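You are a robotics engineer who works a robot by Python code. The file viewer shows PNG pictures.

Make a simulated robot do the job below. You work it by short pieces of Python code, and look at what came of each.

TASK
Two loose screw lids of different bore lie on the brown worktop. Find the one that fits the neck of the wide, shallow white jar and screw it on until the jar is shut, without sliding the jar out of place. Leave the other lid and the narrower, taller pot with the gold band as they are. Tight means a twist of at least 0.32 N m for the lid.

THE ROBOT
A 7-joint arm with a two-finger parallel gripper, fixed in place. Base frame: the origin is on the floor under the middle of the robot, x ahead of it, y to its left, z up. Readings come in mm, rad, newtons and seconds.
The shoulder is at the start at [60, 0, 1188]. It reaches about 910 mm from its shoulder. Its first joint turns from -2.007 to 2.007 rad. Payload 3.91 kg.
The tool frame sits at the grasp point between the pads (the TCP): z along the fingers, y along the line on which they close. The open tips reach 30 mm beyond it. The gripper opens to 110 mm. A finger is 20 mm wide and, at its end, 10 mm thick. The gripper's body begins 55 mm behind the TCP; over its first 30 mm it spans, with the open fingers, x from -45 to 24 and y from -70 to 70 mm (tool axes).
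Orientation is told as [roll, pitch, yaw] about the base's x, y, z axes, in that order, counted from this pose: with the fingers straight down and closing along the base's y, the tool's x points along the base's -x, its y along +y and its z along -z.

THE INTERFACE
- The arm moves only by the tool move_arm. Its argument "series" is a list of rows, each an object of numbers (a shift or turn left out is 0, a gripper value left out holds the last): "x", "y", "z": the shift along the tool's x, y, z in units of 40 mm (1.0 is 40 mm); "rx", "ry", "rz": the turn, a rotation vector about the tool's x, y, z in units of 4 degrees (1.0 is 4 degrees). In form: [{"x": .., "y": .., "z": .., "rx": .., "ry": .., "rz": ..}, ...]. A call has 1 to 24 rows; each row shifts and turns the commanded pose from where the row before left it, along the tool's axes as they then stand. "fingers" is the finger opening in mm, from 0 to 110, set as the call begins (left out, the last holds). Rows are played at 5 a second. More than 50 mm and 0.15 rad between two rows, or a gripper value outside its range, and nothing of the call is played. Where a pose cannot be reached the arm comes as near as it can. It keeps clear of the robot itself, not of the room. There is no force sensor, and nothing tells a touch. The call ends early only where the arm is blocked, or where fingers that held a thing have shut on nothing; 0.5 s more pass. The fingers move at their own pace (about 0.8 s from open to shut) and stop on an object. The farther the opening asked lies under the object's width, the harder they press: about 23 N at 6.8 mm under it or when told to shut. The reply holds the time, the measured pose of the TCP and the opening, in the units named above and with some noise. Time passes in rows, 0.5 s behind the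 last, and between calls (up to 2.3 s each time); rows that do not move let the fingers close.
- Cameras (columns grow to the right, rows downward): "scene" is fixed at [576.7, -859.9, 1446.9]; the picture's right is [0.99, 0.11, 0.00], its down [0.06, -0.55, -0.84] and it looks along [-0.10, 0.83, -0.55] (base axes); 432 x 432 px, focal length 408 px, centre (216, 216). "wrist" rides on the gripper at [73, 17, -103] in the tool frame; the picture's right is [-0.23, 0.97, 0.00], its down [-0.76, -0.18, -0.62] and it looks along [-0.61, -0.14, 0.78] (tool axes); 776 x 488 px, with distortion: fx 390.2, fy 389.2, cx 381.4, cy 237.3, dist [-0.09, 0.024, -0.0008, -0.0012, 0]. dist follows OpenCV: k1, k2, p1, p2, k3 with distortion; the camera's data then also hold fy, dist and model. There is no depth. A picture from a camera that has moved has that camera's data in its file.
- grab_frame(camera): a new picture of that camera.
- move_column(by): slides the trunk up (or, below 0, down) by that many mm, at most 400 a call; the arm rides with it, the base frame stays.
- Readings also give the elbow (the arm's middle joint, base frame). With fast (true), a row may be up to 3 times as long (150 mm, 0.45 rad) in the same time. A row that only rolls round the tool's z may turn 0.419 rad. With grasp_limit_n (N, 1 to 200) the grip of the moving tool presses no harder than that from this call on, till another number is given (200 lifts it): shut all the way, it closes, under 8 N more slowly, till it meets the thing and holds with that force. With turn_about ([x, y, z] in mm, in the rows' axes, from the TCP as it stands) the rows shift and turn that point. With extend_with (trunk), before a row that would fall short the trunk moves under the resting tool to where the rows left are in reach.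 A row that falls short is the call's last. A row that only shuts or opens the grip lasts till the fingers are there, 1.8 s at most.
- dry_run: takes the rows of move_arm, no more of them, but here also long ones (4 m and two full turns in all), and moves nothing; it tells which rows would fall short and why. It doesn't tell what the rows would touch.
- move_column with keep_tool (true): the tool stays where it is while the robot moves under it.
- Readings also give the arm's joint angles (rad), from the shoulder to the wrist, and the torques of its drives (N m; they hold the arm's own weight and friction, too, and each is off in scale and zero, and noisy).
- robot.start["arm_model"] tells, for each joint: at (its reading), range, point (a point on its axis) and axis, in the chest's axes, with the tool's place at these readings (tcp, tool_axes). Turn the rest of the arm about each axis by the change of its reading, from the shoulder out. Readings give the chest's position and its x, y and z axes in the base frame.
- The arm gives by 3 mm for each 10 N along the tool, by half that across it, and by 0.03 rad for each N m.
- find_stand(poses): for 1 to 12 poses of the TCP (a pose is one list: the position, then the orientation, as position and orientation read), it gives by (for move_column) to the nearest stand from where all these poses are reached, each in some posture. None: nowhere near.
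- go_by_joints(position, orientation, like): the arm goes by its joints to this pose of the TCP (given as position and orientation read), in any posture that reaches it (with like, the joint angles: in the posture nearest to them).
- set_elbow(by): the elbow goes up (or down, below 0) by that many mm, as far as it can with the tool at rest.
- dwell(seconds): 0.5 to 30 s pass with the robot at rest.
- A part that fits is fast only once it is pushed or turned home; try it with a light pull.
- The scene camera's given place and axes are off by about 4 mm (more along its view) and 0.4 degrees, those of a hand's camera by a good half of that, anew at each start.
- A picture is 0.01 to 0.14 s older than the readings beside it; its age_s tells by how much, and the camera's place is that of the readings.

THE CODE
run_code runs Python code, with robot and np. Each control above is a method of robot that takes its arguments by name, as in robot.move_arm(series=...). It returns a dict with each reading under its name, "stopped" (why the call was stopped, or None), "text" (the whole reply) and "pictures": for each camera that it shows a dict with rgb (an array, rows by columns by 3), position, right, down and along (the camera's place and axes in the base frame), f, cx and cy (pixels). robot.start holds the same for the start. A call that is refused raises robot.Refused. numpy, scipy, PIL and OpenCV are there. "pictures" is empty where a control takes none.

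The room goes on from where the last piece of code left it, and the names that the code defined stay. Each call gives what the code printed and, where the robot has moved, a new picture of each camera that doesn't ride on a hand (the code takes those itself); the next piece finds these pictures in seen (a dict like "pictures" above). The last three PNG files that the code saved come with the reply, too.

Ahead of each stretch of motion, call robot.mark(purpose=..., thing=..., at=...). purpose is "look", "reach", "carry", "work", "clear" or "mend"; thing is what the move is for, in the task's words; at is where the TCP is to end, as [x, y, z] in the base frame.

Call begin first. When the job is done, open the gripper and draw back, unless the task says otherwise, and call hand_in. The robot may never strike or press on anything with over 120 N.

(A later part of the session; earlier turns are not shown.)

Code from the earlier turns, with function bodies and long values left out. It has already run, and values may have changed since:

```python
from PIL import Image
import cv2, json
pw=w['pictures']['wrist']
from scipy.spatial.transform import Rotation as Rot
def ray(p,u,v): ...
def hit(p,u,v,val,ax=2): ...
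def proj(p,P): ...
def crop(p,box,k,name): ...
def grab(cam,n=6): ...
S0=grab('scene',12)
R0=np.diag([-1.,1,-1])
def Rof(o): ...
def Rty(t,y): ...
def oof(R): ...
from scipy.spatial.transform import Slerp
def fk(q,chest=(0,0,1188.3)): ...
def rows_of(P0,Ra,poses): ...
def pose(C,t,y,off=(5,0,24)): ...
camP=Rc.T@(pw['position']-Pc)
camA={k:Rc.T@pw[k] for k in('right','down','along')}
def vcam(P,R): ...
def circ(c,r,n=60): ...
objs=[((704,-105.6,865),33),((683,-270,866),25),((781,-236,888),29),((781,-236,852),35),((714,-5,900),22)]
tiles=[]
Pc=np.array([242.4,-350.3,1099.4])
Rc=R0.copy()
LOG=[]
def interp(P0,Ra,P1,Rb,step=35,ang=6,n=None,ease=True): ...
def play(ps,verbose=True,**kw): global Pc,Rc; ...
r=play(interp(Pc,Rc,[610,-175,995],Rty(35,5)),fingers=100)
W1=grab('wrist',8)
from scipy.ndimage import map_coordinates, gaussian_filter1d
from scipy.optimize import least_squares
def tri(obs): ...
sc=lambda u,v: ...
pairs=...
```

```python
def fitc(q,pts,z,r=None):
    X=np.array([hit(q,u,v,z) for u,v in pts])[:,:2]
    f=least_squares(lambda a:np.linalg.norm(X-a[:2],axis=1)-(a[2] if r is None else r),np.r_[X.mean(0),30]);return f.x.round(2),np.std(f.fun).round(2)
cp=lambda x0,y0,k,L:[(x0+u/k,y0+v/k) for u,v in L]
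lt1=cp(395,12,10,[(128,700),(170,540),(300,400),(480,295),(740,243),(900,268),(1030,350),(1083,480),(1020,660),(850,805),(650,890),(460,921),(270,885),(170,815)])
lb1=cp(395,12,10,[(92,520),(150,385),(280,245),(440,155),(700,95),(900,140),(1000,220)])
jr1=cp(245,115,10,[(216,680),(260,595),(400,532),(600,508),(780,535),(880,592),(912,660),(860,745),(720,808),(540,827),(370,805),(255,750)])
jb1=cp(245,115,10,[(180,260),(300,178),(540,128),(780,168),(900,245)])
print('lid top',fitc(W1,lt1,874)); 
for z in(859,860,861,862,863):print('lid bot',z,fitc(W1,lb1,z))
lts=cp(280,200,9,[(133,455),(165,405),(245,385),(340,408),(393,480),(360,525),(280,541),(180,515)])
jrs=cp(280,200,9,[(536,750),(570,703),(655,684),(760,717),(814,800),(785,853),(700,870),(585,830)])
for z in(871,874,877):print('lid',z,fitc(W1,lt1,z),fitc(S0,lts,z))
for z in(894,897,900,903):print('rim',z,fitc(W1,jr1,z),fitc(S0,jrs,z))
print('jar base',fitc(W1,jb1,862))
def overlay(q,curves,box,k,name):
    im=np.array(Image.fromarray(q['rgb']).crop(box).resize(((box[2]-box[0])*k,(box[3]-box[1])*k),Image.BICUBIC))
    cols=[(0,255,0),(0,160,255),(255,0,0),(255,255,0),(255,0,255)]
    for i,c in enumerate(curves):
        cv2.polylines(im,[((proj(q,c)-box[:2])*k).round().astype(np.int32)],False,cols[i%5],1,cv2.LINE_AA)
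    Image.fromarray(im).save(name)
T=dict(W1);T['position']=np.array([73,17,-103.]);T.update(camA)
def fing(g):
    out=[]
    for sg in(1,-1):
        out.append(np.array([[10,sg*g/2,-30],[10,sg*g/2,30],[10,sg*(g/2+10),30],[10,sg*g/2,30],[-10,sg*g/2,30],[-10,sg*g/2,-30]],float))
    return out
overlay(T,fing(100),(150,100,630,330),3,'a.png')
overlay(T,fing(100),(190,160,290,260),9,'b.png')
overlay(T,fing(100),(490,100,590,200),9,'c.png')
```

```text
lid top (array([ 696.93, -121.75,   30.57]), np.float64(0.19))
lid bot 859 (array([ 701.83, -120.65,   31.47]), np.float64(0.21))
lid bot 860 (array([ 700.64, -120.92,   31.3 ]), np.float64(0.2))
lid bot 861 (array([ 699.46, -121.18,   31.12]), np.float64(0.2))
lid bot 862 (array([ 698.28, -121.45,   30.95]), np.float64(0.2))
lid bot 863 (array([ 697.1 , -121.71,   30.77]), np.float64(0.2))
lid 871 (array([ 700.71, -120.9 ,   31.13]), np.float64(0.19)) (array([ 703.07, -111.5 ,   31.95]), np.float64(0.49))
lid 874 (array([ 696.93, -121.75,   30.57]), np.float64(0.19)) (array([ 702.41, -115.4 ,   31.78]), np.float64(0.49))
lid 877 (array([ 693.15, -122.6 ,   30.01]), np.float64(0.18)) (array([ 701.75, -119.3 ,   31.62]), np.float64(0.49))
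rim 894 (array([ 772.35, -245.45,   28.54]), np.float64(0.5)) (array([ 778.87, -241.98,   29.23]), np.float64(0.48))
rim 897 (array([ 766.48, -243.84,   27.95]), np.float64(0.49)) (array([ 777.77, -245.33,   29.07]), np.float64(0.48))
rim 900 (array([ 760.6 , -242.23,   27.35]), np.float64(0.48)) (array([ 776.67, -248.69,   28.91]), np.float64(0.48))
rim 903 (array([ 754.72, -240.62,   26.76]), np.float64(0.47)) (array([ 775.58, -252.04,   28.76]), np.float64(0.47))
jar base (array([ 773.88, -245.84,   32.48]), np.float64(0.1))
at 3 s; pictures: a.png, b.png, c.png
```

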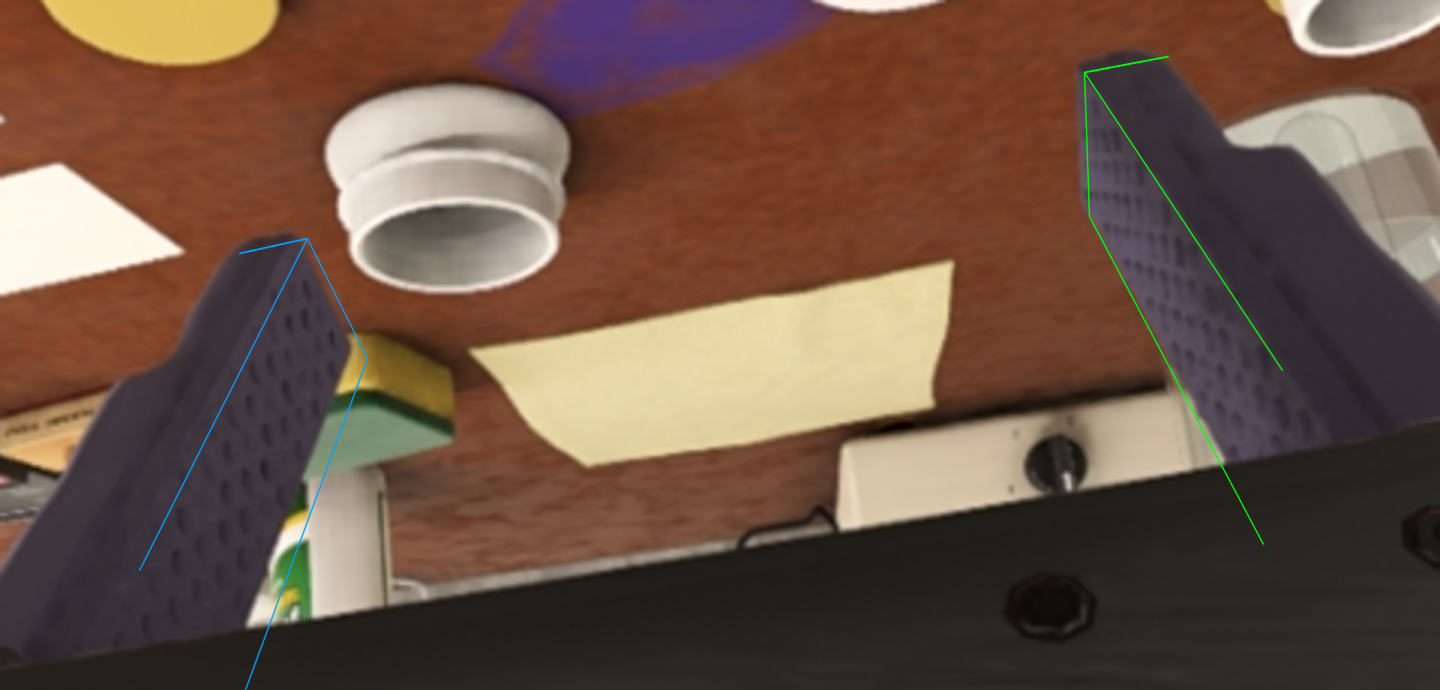

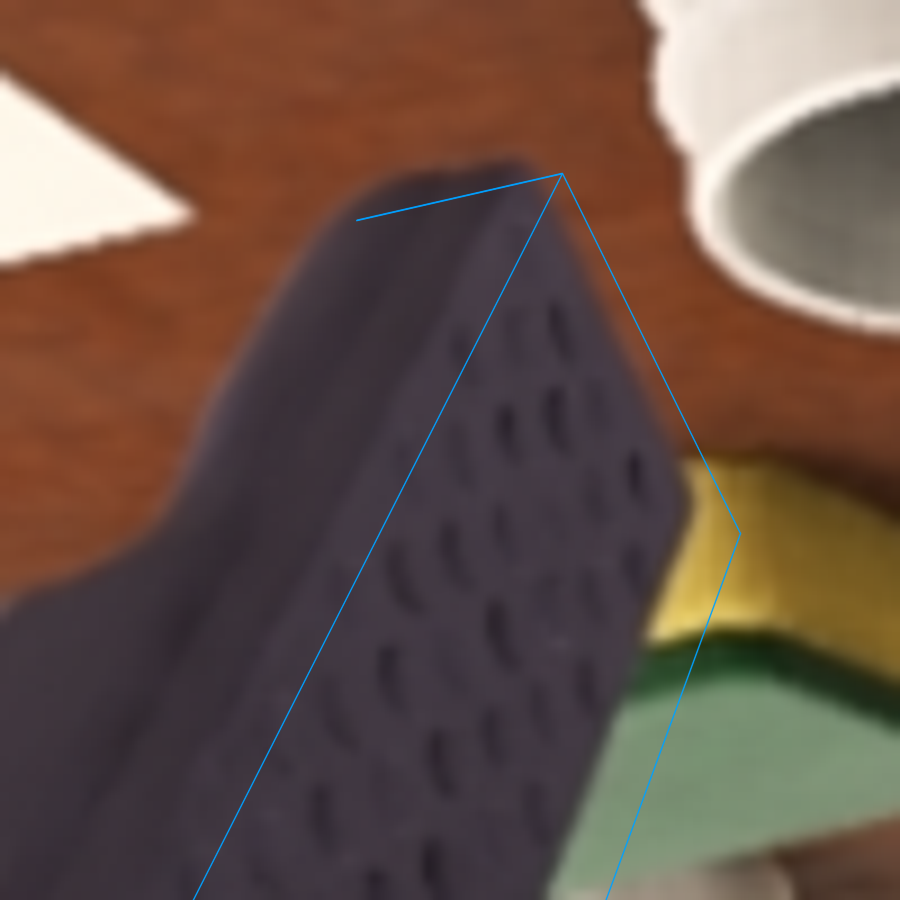

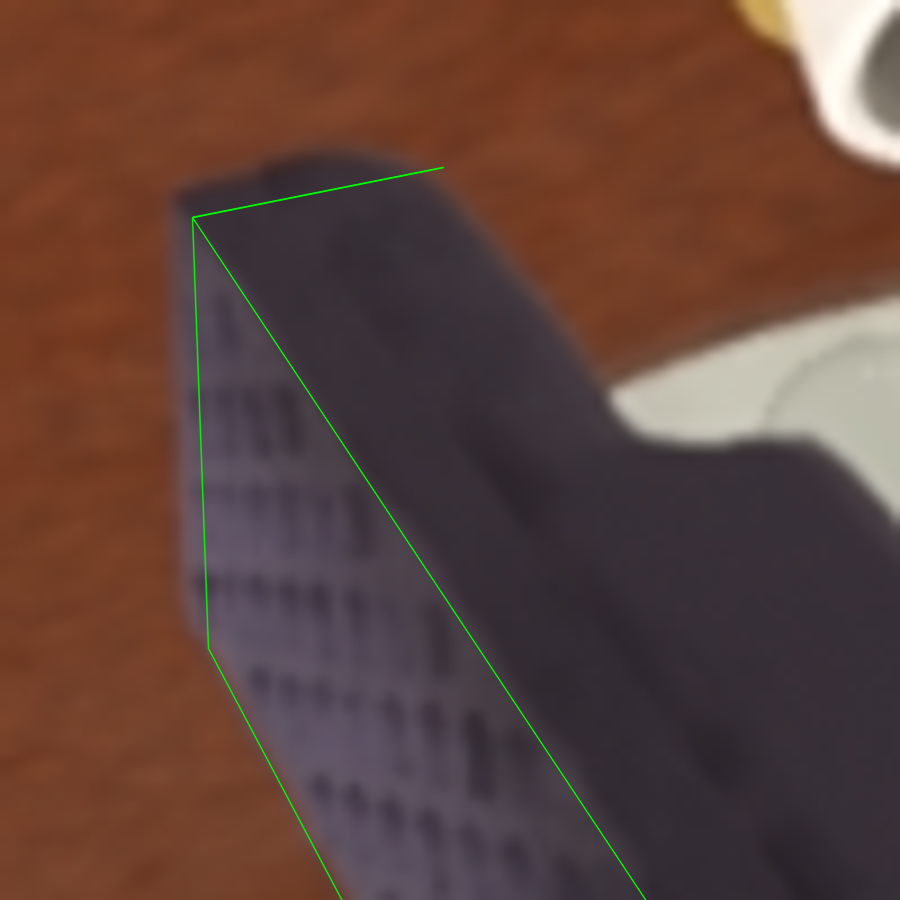

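```python
TILT=35
def gp(C,y,fw=1.5):
    # pose whose lowest fingertip corner is at height C[2], with the vertical axis through C fw mm ahead of that corner
    R=Rty(TILT,y); f=np.array([np.cos(np.radians(y)),np.sin(np.radians(y)),0])
    return np.array(C,float)-fw*f-R@[10,0,30],R
Pg,Rg=gp([699,-120,863],18);print(Pg)
robot.mark(purpose='reach',thing='white screw lid',at=[float(v) for v in Pg.round()])
r=play(interp(Pc,Rc,Pg+[-14,-6,28],Rg,step=25),fingers=84)
W2=grab('wrist',12); Image.fromarray(W2['rgb']).resize((1552,976),Image.BICUBIC).save('a.png')
print(Rc.T@(W2['position']-Pc))
overlay(W2,[circ((699,-121.2,872.3),30.9),circ((699,-121.2,861.3),31)],(300,70,520,220),6,'b.png')
```

```text
[ 688.9989059  -123.24955246  893.31032569]
t 4.8 stopped None pos [675.1, -128.5, 920.7] err [ 0.1  0.7 -0.6] roterr [ 0.0007  0.0032 -0.    ] grip 84.1
  q [0.63, 1.114, 0.482, 1.627, 0.077, 0.003, -0.89] tau [0.82, -22.33, 4.04, -4.15, 0.08, -0.43, -0.1] chest [-0.1, 0.1, 1188.3]
[  73.38939409   19.18956306 -103.3801991 ]
at 5 s; pictures: scene, a.png, b.png
```

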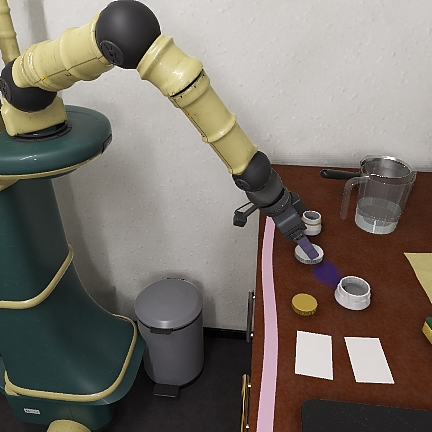

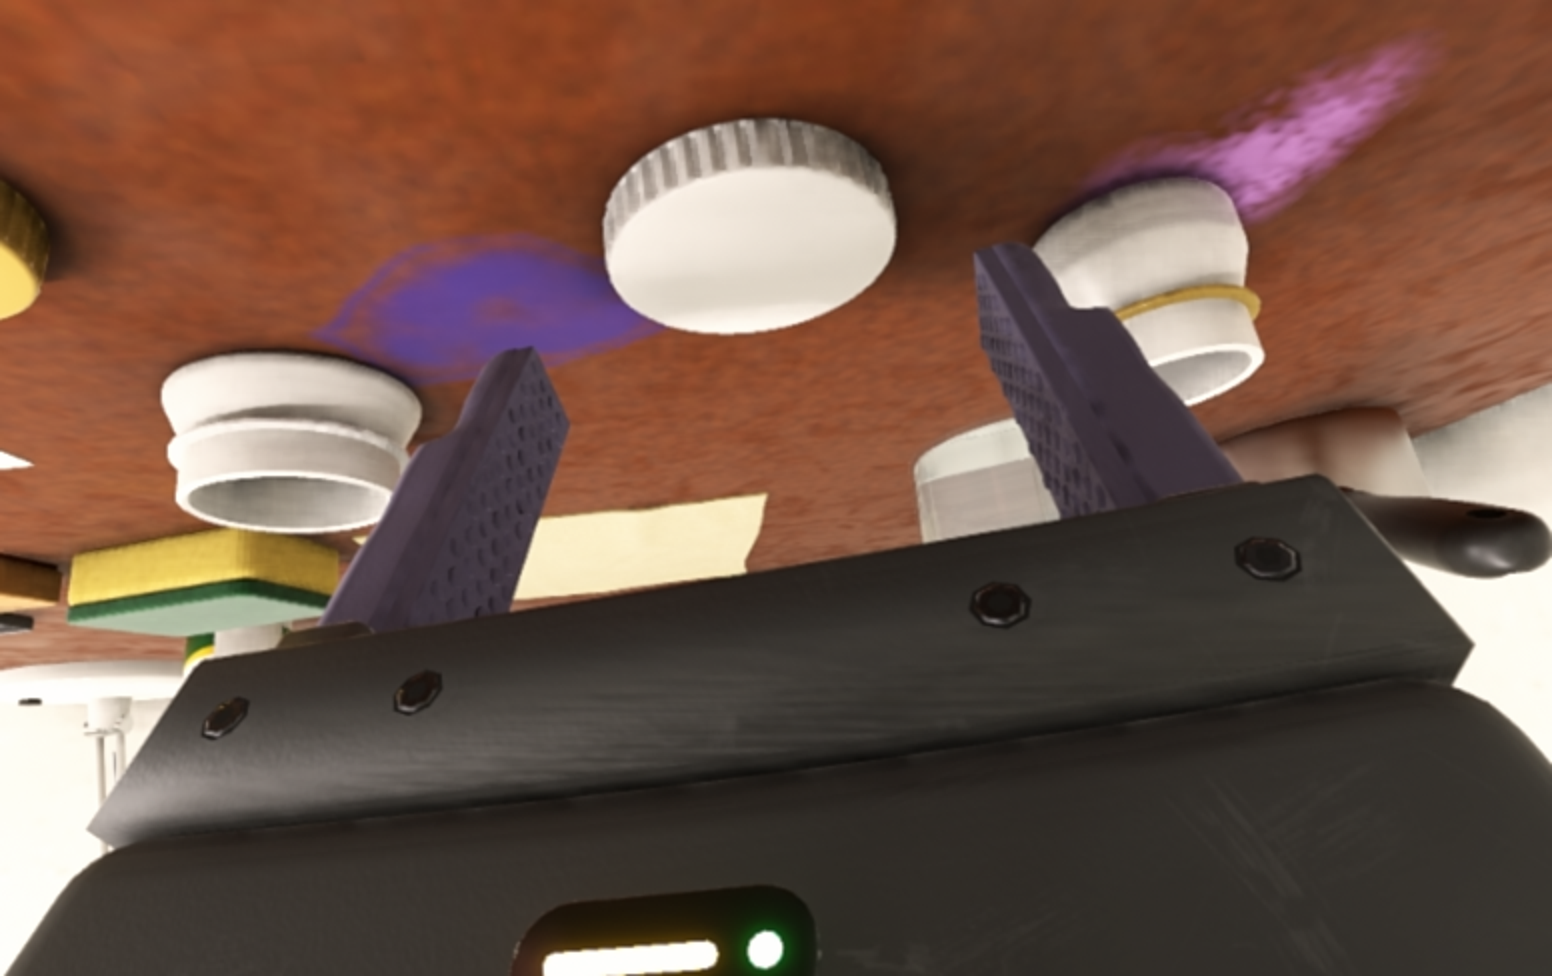

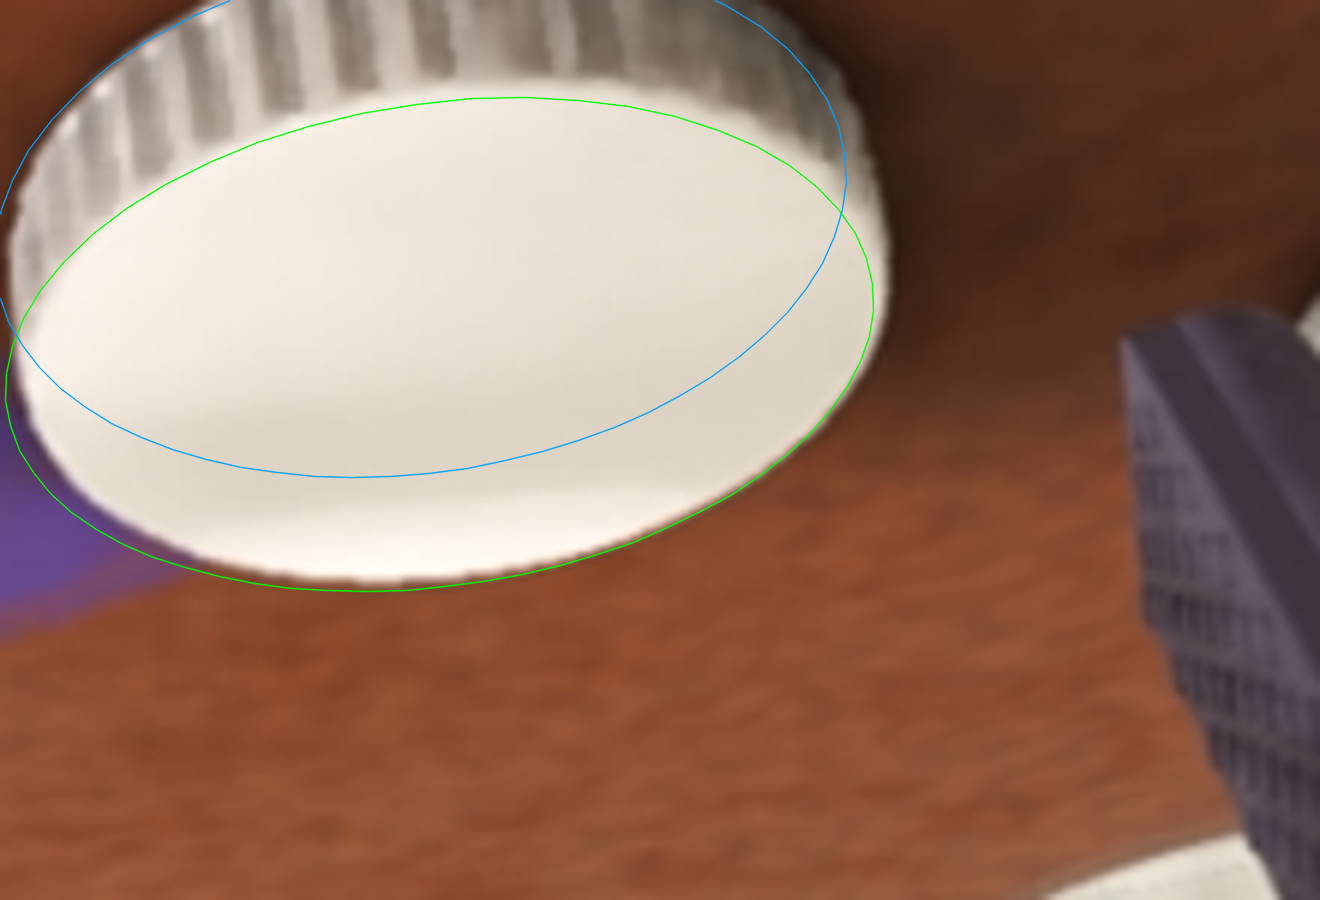

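```python
print([robot.grab_frame(camera='wrist')['pictures']['wrist']['position'] for _ in range(3)])
def edges(q,c,r,a0,a1,sign=-1,half=5,n=30,ch=2,R=None,thr=8):
    # angles are counted from the direction away from the camera; sign: gradient going outward
    d=np.array(c)-q['position']; b=np.arctan2(d[1],d[0]); a=b+np.radians(np.linspace(a0,a1,n))
    U=np.c_[np.cos(a),np.sin(a),0*a]; Tn=np.c_[-np.sin(a),np.cos(a),0*a]
    X=np.array(c)+r*U; x=proj(q,X); t=proj(q,X+0.01*Tn)-x; t/=np.linalg.norm(t,axis=1)[:,None]
    nn=np.c_[t[:,1],-t[:,0]]; nn*=np.sign(np.sum(nn*(proj(q,X+0.01*U)-x),1))[:,None]
    ss=np.arange(-half,half+.01,0.1); out=[]
    for xi,ni in zip(x,nn):
        pp=xi+ss[:,None]*ni
        v=map_coordinates(q['f32'][...,ch],[pp[:,1]-.5,pp[:,0]-.5],order=1,mode='nearest')
        g=sign*gaussian_filter1d(v,5,order=1)*10; i=g.argmax()
        if g[i]>thr and 2<i<len(ss)-3: out.append(pp[i])
    return np.array(out)
def dots(q,sets,box,k):
    im=np.array(Image.fromarray(q['rgb']).crop(box).resize(((box[2]-box[0])*k,(box[3]-box[1])*k),Image.BICUBIC))
    for i,S in enumerate(sets):
        for u in S: cv2.circle(im,tuple(((np.array(u)-box[:2])*k).round().astype(int).tolist()),2,[(0,255,0),(0,120,255),(255,0,0)][i%3],-1)
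    return im
E={}
E['W1','lt']=edges(W1,(699,-121.2,872.3),30.9,-80,80); E['W1','lb']=edges(W1,(699,-121.2,861.3),31,105,255)
E['W2','lt']=edges(W2,(698,-120.2,871.8),30.9,-80,80); E['W2','lb']=edges(W2,(698,-120.2,860.5),31,105,255)
E['W1','jr']=edges(W1,(772.35,-245.45,894),28.5,-80,80,half=3); E['W1','ji']=edges(W1,(772.35,-245.45,894),26.3,115,245,sign=1,half=3)
E['W1','jb']=edges(W1,(773.9,-245.8,862),32.5,125,235,half=3)
E['W2','jr']=edges(W2,(774,-245,893),28.5,-80,30,half=4); E['W2','ji']=edges(W2,(774,-245,893),26.3,125,245,sign=1,half=4)
E['W2','jb']=edges(W2,(774,-245,861),32.5,125,235,half=4)
E['S0','lt']=edges(S0,(702.4,-115.4,874),31.8,-80,80,half=2,n=12);E['S0','jr']=edges(S0,(778.9,-242,894),29.2,-80,80,half=2,n=12)
E['S0','lb']=edges(S0,(702.4,-115.4,863),31.8,110,250,half=2,n=12);E['S0','jb']=edges(S0,(778.9,-242,863),33,125,235,half=2,n=12)
Image.fromarray(dots(W2,[v for k,v in E.items() if k[0]=='W2'],(60,40,540,280),3)).save('a.png')
Image.fromarray(dots(W1,[v for k,v in E.items() if k[0]=='W1'],(240,10,520,210),5)).save('b.png')
T2=dict(W2);T2['position']=np.array([73,17,-103.]);T2.update(camA)
a=dots(T2,[proj(T2,[[10,-42,30],[-10,-42,30]])],(235,160,305,240),10);b=dots(T2,[proj(T2,[[10,42,30],[-10,42,30]])],(465,110,535,190),10)
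Image.fromarray(np.hstack([a,b])).save('c.png')
```

```text
[array([ 555.5, -147.9,  963.9]), array([ 555.5, -147.9,  963.9]), array([ 555.5, -147.9,  963.9])]
at 5 s; pictures: a.png, b.png, c.png
```

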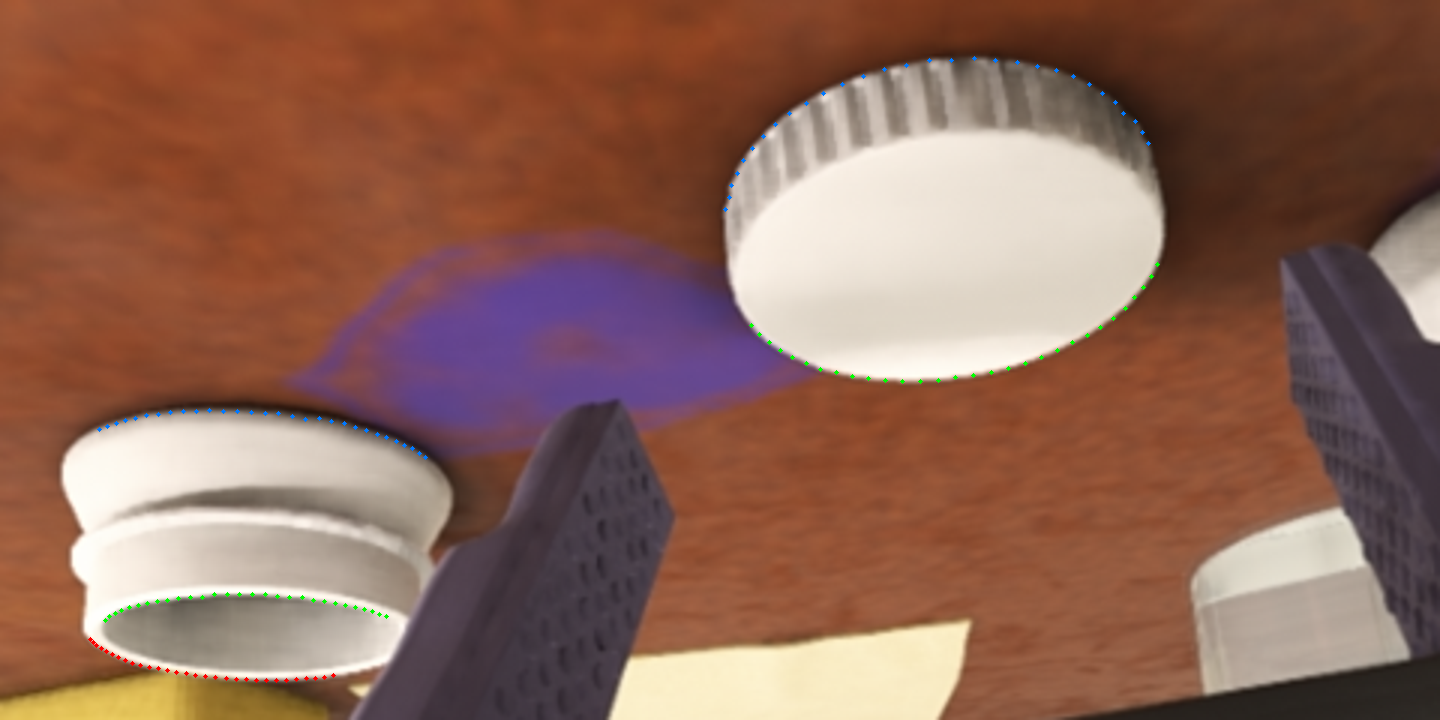

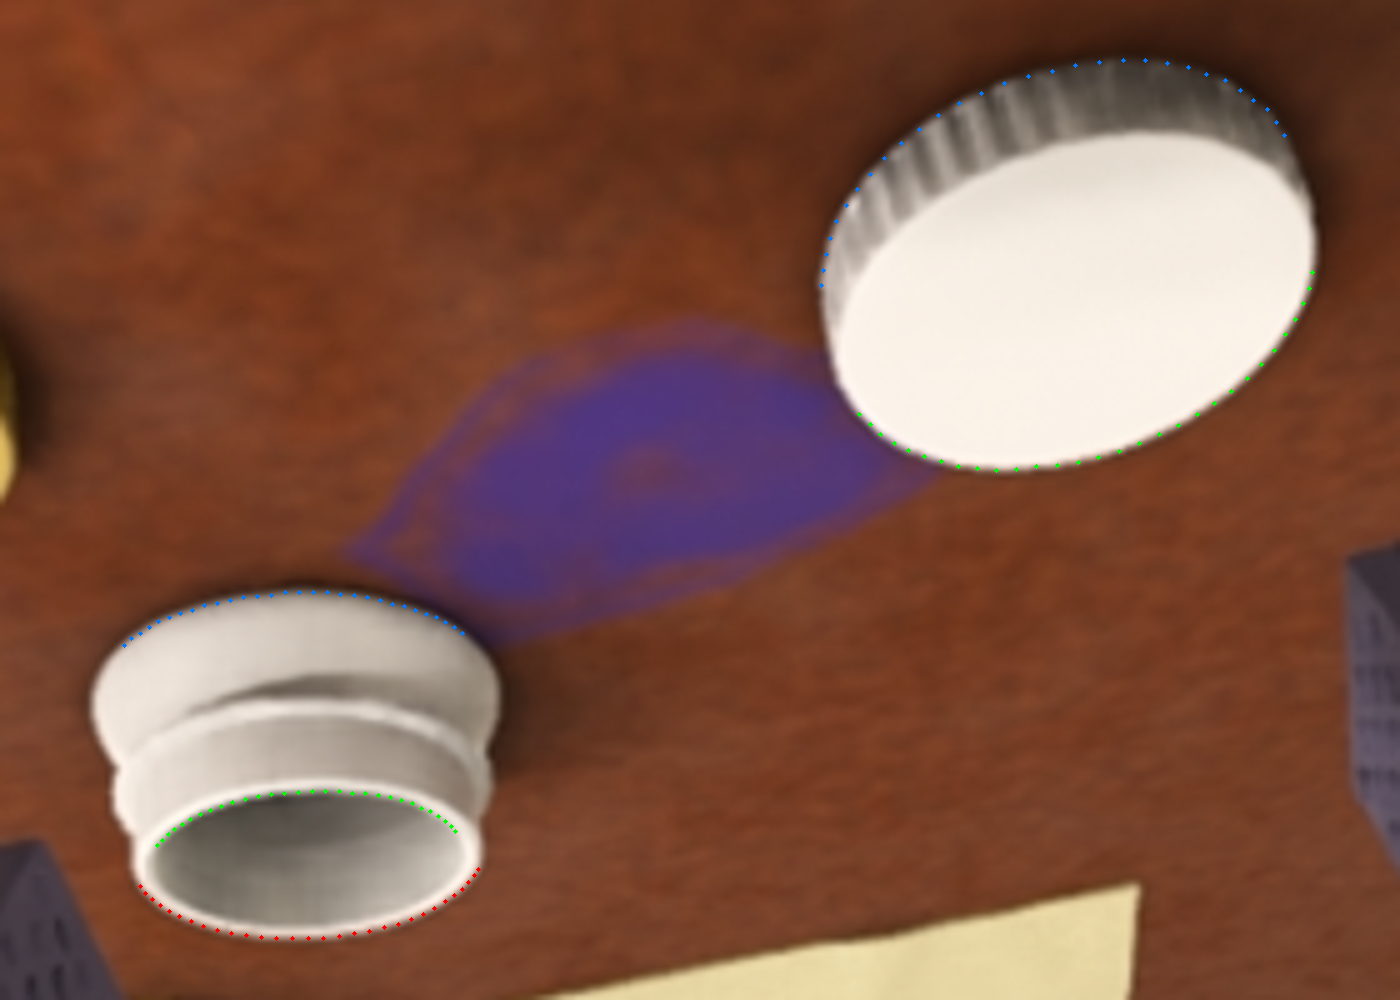

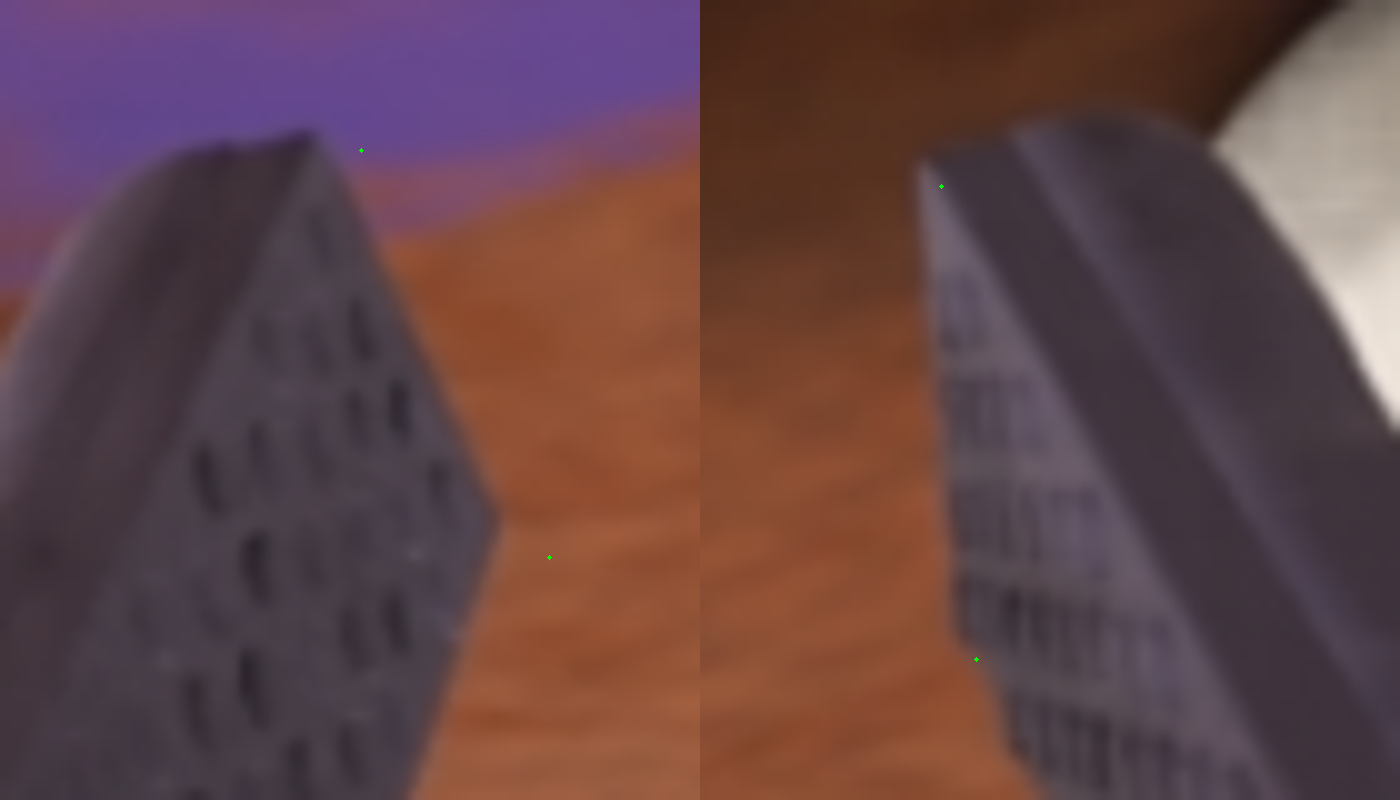

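```python
def orth(M):
    U,_,V=np.linalg.svd(M);return U@V
CM=orth(np.c_[camA['right'],camA['down'],camA['along']]); CP=np.array([73,17.2,-103.])
def camM(q): return orth(np.c_[q['right'],q['down'],q['along']])
def toolof(q):
    R=camM(q)@CM.T; return q['position']-R@CP,R
def mk(q,pos,M):
    o={k:q[k] for k in q if k in('f','fy','cx','cy','dist','rgb','f32')}; o.update(position=pos,right=M[:,0],down=M[:,1],along=M[:,2]);return o
def nrm(q,pts):
    pts=np.array(pts,float).reshape(-1,2)
    if 'dist' in q:
        K=np.array([[q['f'],0,q['cx']],[0,q['fy'],q['cy']],[0,0,1.]])
        x=cv2.undistortPointsIter(pts[:,None],K,np.array(q['dist'],float),None,None,(3,100,1e-10))[:,0]
    else: x=(pts-[q['cx'],q['cy']])/q['f']
    return np.c_[x,np.ones(len(x))]
rv=lambda v:Rot.from_rotvec(v).as_matrix()
def cres(pos,M,N,c,r,f):
    def g(N):
        D=N@M.T; X=pos+D*((c[2]-pos[2])/D[:,2])[:,None]; return np.linalg.norm(X[:,:2]-c[:2],axis=1)-r
    g0=g(N); gx=(g(N+[1e-5,0,0])-g0)/1e-5; gy=(g(N+[0,1e-5,0])-g0)/1e-5
    return g0/np.hypot(gx,gy)*f
VW={}
def addview(name,q,log):
    P,R=toolof(q); r=log[2]
    VW[name]=(q,(P+np.array(r['position'])+0.7*log[0])/2.7,orth(R+Rof(r['orientation'])+0.3*log[1]))
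addview('W1',W1,LOG[0]);addview('W2',W2,LOG[1])
FT=[([10,-42,30],(266.6,172.8)),([-10,-42,30],(285.3,212.3)),([10,42,30],(486.8,125.8)),([-10,42,30],(490.6,173.6)),
    ([10,-50,30],(248.3,177.6)),([-10,-50,30],(267.2,215.8)),([10,50,30],(509,121)),([-10,50,30],(510.7,169))]
PT=[{'S0':a,'W1':(b[0]/2,b[1]/2)} for a,b in pairs]; PT[4]['W2']=(18,232.7); PT[7]['W2']=(384,246.3);PT[7]['W1']=(468.3,186.6)
def BA(verbose=True):
    names=list(VW); Q={k:VW[k][0] for k in names};Q['S0']=S0
    NE={k:nrm(Q[k[0]],v) for k,v in E.items() if len(v)}; NF=nrm(W1,[b for a,b in FT]); XF=np.array([a for a,b in FT],float)
    NP=[{k:nrm(Q[k],v)[0] for k,v in d.items()} for d in PT]
    g0=dict(zt=861,lx=699,ly=-120,lh=11,lr=31,lr2=31,jx=774,jy=-245,jz=894,jr=28.5,ji=26.3,jb=32.5,jbz=1.)
    gk=list(g0); x0=np.r_[list(g0.values()),np.zeros(12+6*len(names)),np.ravel([hit(W1,*d['W1'],861.5)[:2] for d in PT])]
    def un(x):
        g=dict(zip(gk,x)); y=x[len(gk):]; he=y[:6]; se=y[6:12]; C={};TP={}
        for i,k in enumerate(names):
            d=y[12+6*i:18+6*i]; P=VW[k][1]+d[:3];R=rv(d[3:]/1e3)@VW[k][2];TP[k]=(P,R)
            C[k]=(P+R@(CP+he[:3]),R@rv(he[3:]/1e3)@CM)
        C['S0']=(S0['position']+se[:3],rv(se[3:]/1e3)@camM(S0))
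        return g,he,se,C,TP,y[12:12+6*len(names)],y[12+6*len(names):].reshape(-1,2)
    def res(x):
        g,he,se,C,TP,dv,pts=un(x); o=[he/[2,2,2,4,4,4],se/[4,5,5,7,7,7],dv/np.tile([.5,.5,.5,2,2,2],len(names)),[(g['jbz']-1)/1]]
        cs=dict(lt=([g['lx'],g['ly'],g['zt']+g['lh']],g['lr2']),lb=([g['lx'],g['ly'],g['zt']],g['lr']),jr=([g['jx'],g['jy'],g['jz']],g['jr']),ji=([g['jx'],g['jy'],g['jz']],g['ji']),jb=([g['jx'],g['jy'],g['zt']+g['jbz']],g['jb']))
        for (v,n),N in NE.items(): o.append(cres(*C[v],N,np.array(cs[n][0]),cs[n][1],Q[v]['f'])/0.35*np.sqrt(4/len(N)))
        Y=(XF-CP-he[:3])@(rv(he[3:]/1e3)@CM); o.append(((Y/Y[:,2:]-NF)[:,:2]*390/0.7).ravel())
        for d,X in zip(NP,pts):
            for v,N in d.items():
                Y=(np.r_[X,g['zt']+.3]-C[v][0])@C[v][1]; o.append((Y/Y[2]-N)[:2]*400/0.7)
        return np.concatenate(o)
    f=least_squares(res,x0); sd=np.sqrt(np.diag(np.linalg.inv(f.jac.T@f.jac)))
    g,he,se,C,TP,dv,pts=un(f.x)
    if verbose: print('chi2',round(2*f.cost,1),{k:(round(float(g[k]),2),round(float(sd[i]),2)) for i,k in enumerate(gk)},'\nhe',he.round(2),'se',se.round(2),'\n',dv.reshape(-1,6).round(2))
    return g,he,{k:mk(Q[k],*C[k]) for k in C},TP
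G,HE,CAM,TP=BA()
```

```text
chi2 37.6 {'zt': (859.42, 0.95), 'lx': (703.11, 1.19), 'ly': (-119.26, 0.52), 'lh': (11.35, 0.32), 'lr': (31.44, 0.27), 'lr2': (30.91, 0.33), 'jx': (779.3, 1.47), 'jy': (-245.11, 0.68), 'jz': (892.01, 0.8), 'jr': (28.06, 0.29), 'ji': (26.54, 0.35), 'jb': (34.38, 0.55), 'jbz': (1.88, 0.47)} 
he [-1.96  0.23  0.33 -2.5   1.86 -2.43] se [ 1.87  1.48 -1.16 -5.42 -0.71  1.51] 
 [[-0.24  0.32  0.07  0.65  0.47  0.22]
 [ 0.21 -0.33 -0.06  0.5   0.99 -0.15]]
at 5 s; pictures: none, as the robot has not moved
```

```python
Pg,Rg=gp([702.8,-119.4,861.3],18)
r=play(interp(Pc,Rc,Pg,Rg,n=4))
W3=grab('wrist',6); addview('W3',W3,LOG[-1])
def camof(q,P,R): return mk(q,P+R@(CP+HE[:3]),R@rv(HE[3:]/1e3)@CM)
def circs(g): return dict(lt=([g['lx'],g['ly'],g['zt']+g['lh']],g['lr2']),lb=([g['lx'],g['ly'],g['zt']],g['lr']),jr=([g['jx'],g['jy'],g['jz']],g['jr']),ji=([g['jx'],g['jy'],g['jz']],g['ji']),jb=([g['jx'],g['jy'],g['zt']+g['jbz']],g['jb']))
c3=camof(*VW['W3']);cs=circs(G)
E['W3','lt']=edges(c3,*cs['lt'],-75,75);E['W3','lb']=edges(c3,*cs['lb'],108,252);E['W3','jb']=edges(c3,*cs['jb'],125,235,half=4)
G,HE,CAM,TP=BA()
overlay(CAM['W3'],[circ(*c) for c in circs(G).values()],(20,80,560,330),3,'a.png')
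P,R=TP['W3'];print('corners',P+R@[10,42,30],P+R@[10,-42,30],'lid bottom centre in tool',R.T@(np.array(circs(G)['lb'][0])-P))
```

```text
t 5.9 stopped None pos [693.5, -122.8, 890.2] err [ 0.7 -0.2 -1.4] roterr [ 0.0007  0.0032 -0.002 ] grip 84.1
  q [0.583, 1.197, 0.463, 1.527, 0.073, 0.012, -0.885] tau [0.27, -22.64, 3.46, -4.17, 0.09, -0.47, -0.18] chest [0.1, 0.2, 1188.3]
chi2 116.9 {'zt': (859.3, 0.71), 'lx': (702.54, 0.95), 'ly': (-119.36, 0.39), 'lh': (11.1, 0.25), 'lr': (31.45, 0.22), 'lr2': (30.99, 0.27), 'jx': (777.99, 1.2), 'jy': (-245.1, 0.58), 'jz': (891.92, 0.59), 'jr': (27.93, 0.28), 'ji': (26.29, 0.33), 'jb': (34.23, 0.44), 'jbz': (2.07, 0.38)} 
he [-2.27 -0.01  0.11 -3.97  4.37 -2.77] se [ 1.5   3.2  -3.37 -4.88 -0.42  1.37] 
 [[-0.45  0.16  0.03  0.33  0.6  -0.64]
 [-0.3  -0.39 -0.22 -0.22  0.68 -1.54]
 [ 0.73  0.2   0.23  1.4   1.1   2.37]]
corners [689.45371867 -79.16289127 860.61605935] [ 715.50773532 -159.01960727  860.31089485] lid bottom centre in tool [10.68577698 -0.27366027 30.94084734]
at 6 s; pictures: scene, a.png
```

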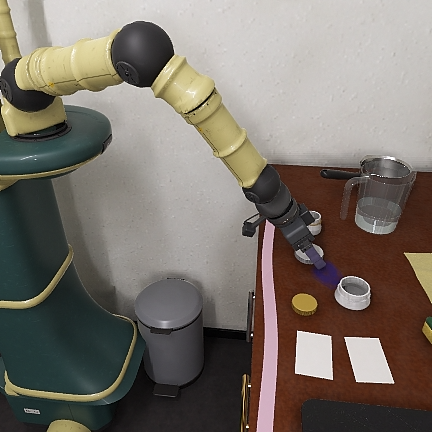

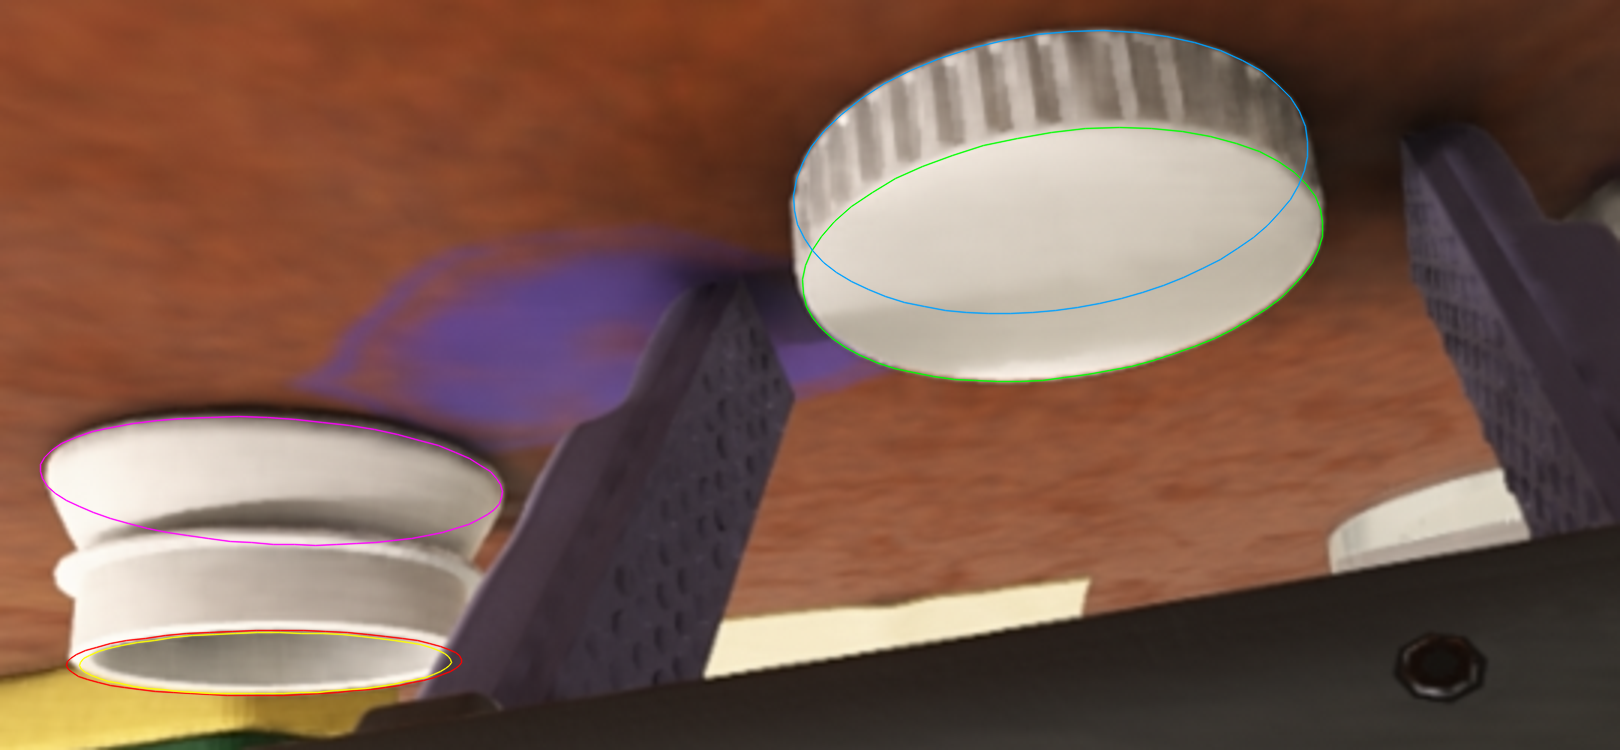

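```python
fw=lambda y:np.array([np.cos(np.radians(y)),np.sin(np.radians(y)),0])
P1=Pc-1.2*fw(18)
r=play([(P1,Rc)]*3,fingers=0)
W4=grab('wrist',6); addview('W4',W4,LOG[-1]); V4=VW.pop('W4')
c4=camof(*V4)
overlay(c4,[circ(*c) for c in circs(G).values()],(20,80,560,330),3,'a.png')
```

```text
t 7.0 stopped None pos [692.3, -122.4, 892.4] err [0.6 0.6 0.8] roterr [ 0.0007  0.0032 -0.    ] grip 61.3
  q [0.586, 1.196, 0.464, 1.529, 0.072, 0.012, -0.887] tau [0.61, -21.96, 3.49, -4.35, 0.1, -0.4, -0.19] chest [-0.1, 0.2, 1188.3]
at 7 s; pictures: scene, a.png
```

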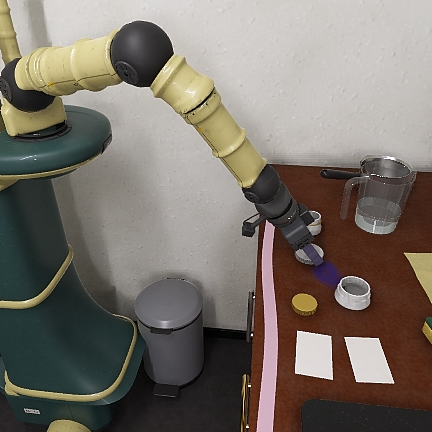

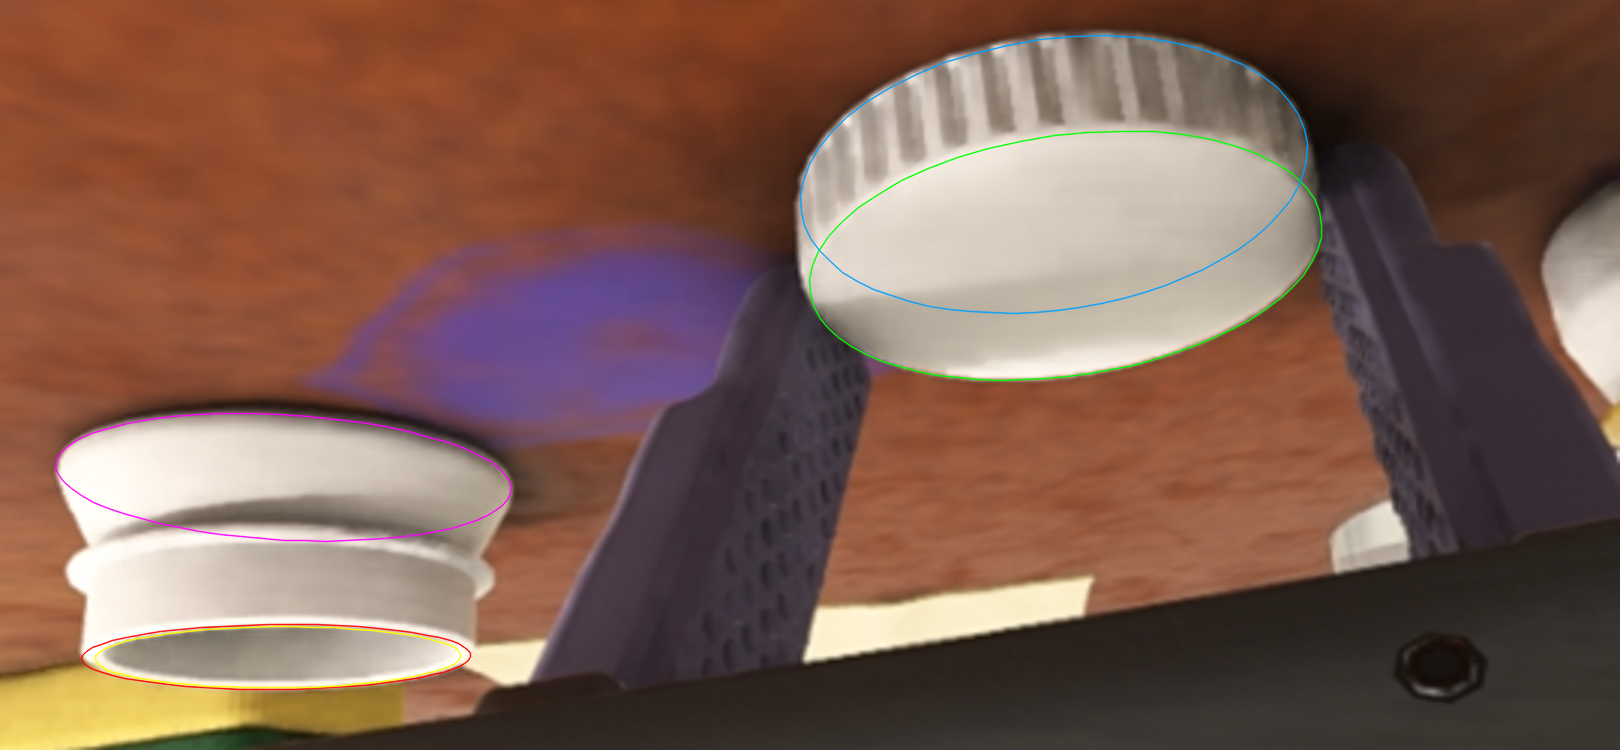

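```python
VW['W4']=V4; cs=circs(G)
E['W4','jb']=edges(c4,*cs['jb'],125,235,half=4);E['W4','jr']=edges(c4,*cs['jr'],-75,55,half=2.5);E['W4','ji']=edges(c4,*cs['ji'],125,245,sign=1,half=3)
G,HE,CAM,TP=BA()
Y0=28
P1,R1=gp([G['jx'],G['jy'],G['jz']+24],Y0,fw=1.2)
for y in(Y0,-66):
    P,R=gp([G['jx'],G['jy'],880],y);print(np.linalg.norm(P-R[:,2]*205-[60,0,1188]))
B=[Pc,Pc+[0,0,55],P1+[-35,58,12],P1]; sl=Slerp([0,1],Rot.from_matrix([Rc,R1]));ps=[]
for i in range(1,11):
    t=i/10;t=min(1,.5*t+.5*(3*t*t-2*t**3)); ps.append(((1-t)**3*B[0]+3*t*(1-t)**2*B[1]+3*t*t*(1-t)*B[2]+t**3*B[3],sl(t).as_matrix()))
print(robot.dry_run(series=rows_of(Pc,Rc,ps+[gp([G['jx'],G['jy'],880],y) for y in np.linspace(Y0,-66,12)]))['text'])
robot.mark(purpose='carry',thing='white screw lid',at=[float(v) for v in (P1-[0,0,27]).round()])
r=play(ps)
W5=grab('wrist',6); addview('W5',W5,LOG[-1]); c5=camof(*VW['W5'])
overlay(c5,[circ(*circs(G)[k]) for k in('jr','ji','jb')],(250,0,530,240),5,'a.png')
```

```text
chi2 172.7 {'zt': (859.21, 0.64), 'lx': (702.65, 0.9), 'ly': (-119.25, 0.35), 'lh': (11.1, 0.25), 'lr': (31.48, 0.21), 'lr2': (31.0, 0.27), 'jx': (778.14, 1.13), 'jy': (-245.03, 0.56), 'jz': (891.9, 0.51), 'jr': (27.81, 0.25), 'ji': (26.42, 0.31), 'jb': (34.88, 0.39), 'jbz': (2.47, 0.35)} 
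he [-2.35  0.01  0.07 -3.82  5.   -2.86] se [ 1.64  2.91 -3.38 -4.67 -0.01  1.17] 
 [[-0.43  0.23  0.06  0.6   0.49 -0.66]
 [-0.28 -0.32 -0.24  0.04  0.55 -1.33]
 [ 0.71  0.28  0.21  1.    1.07  2.61]
 [-0.03 -0.23  0.01 -0.37  0.31 -0.37]]
686.4741061540518
687.0550166133946
every row is in reach
t 9.6 stopped None pos [769.5, -250.4, 944.4] err [ 0.4 -0.6 -1.8] roterr [ 0.0032 -0.0007  0.001 ] grip 61.3
  q [0.639, 1.412, 0.572, 0.719, -0.03, 0.74, -1.093] tau [0.32, -26.07, 2.54, -6.11, 0.55, -0.3, -0.1] chest [-0.1, 0.3, 1188.3]
at 10 s; pictures: scene, a.png
```

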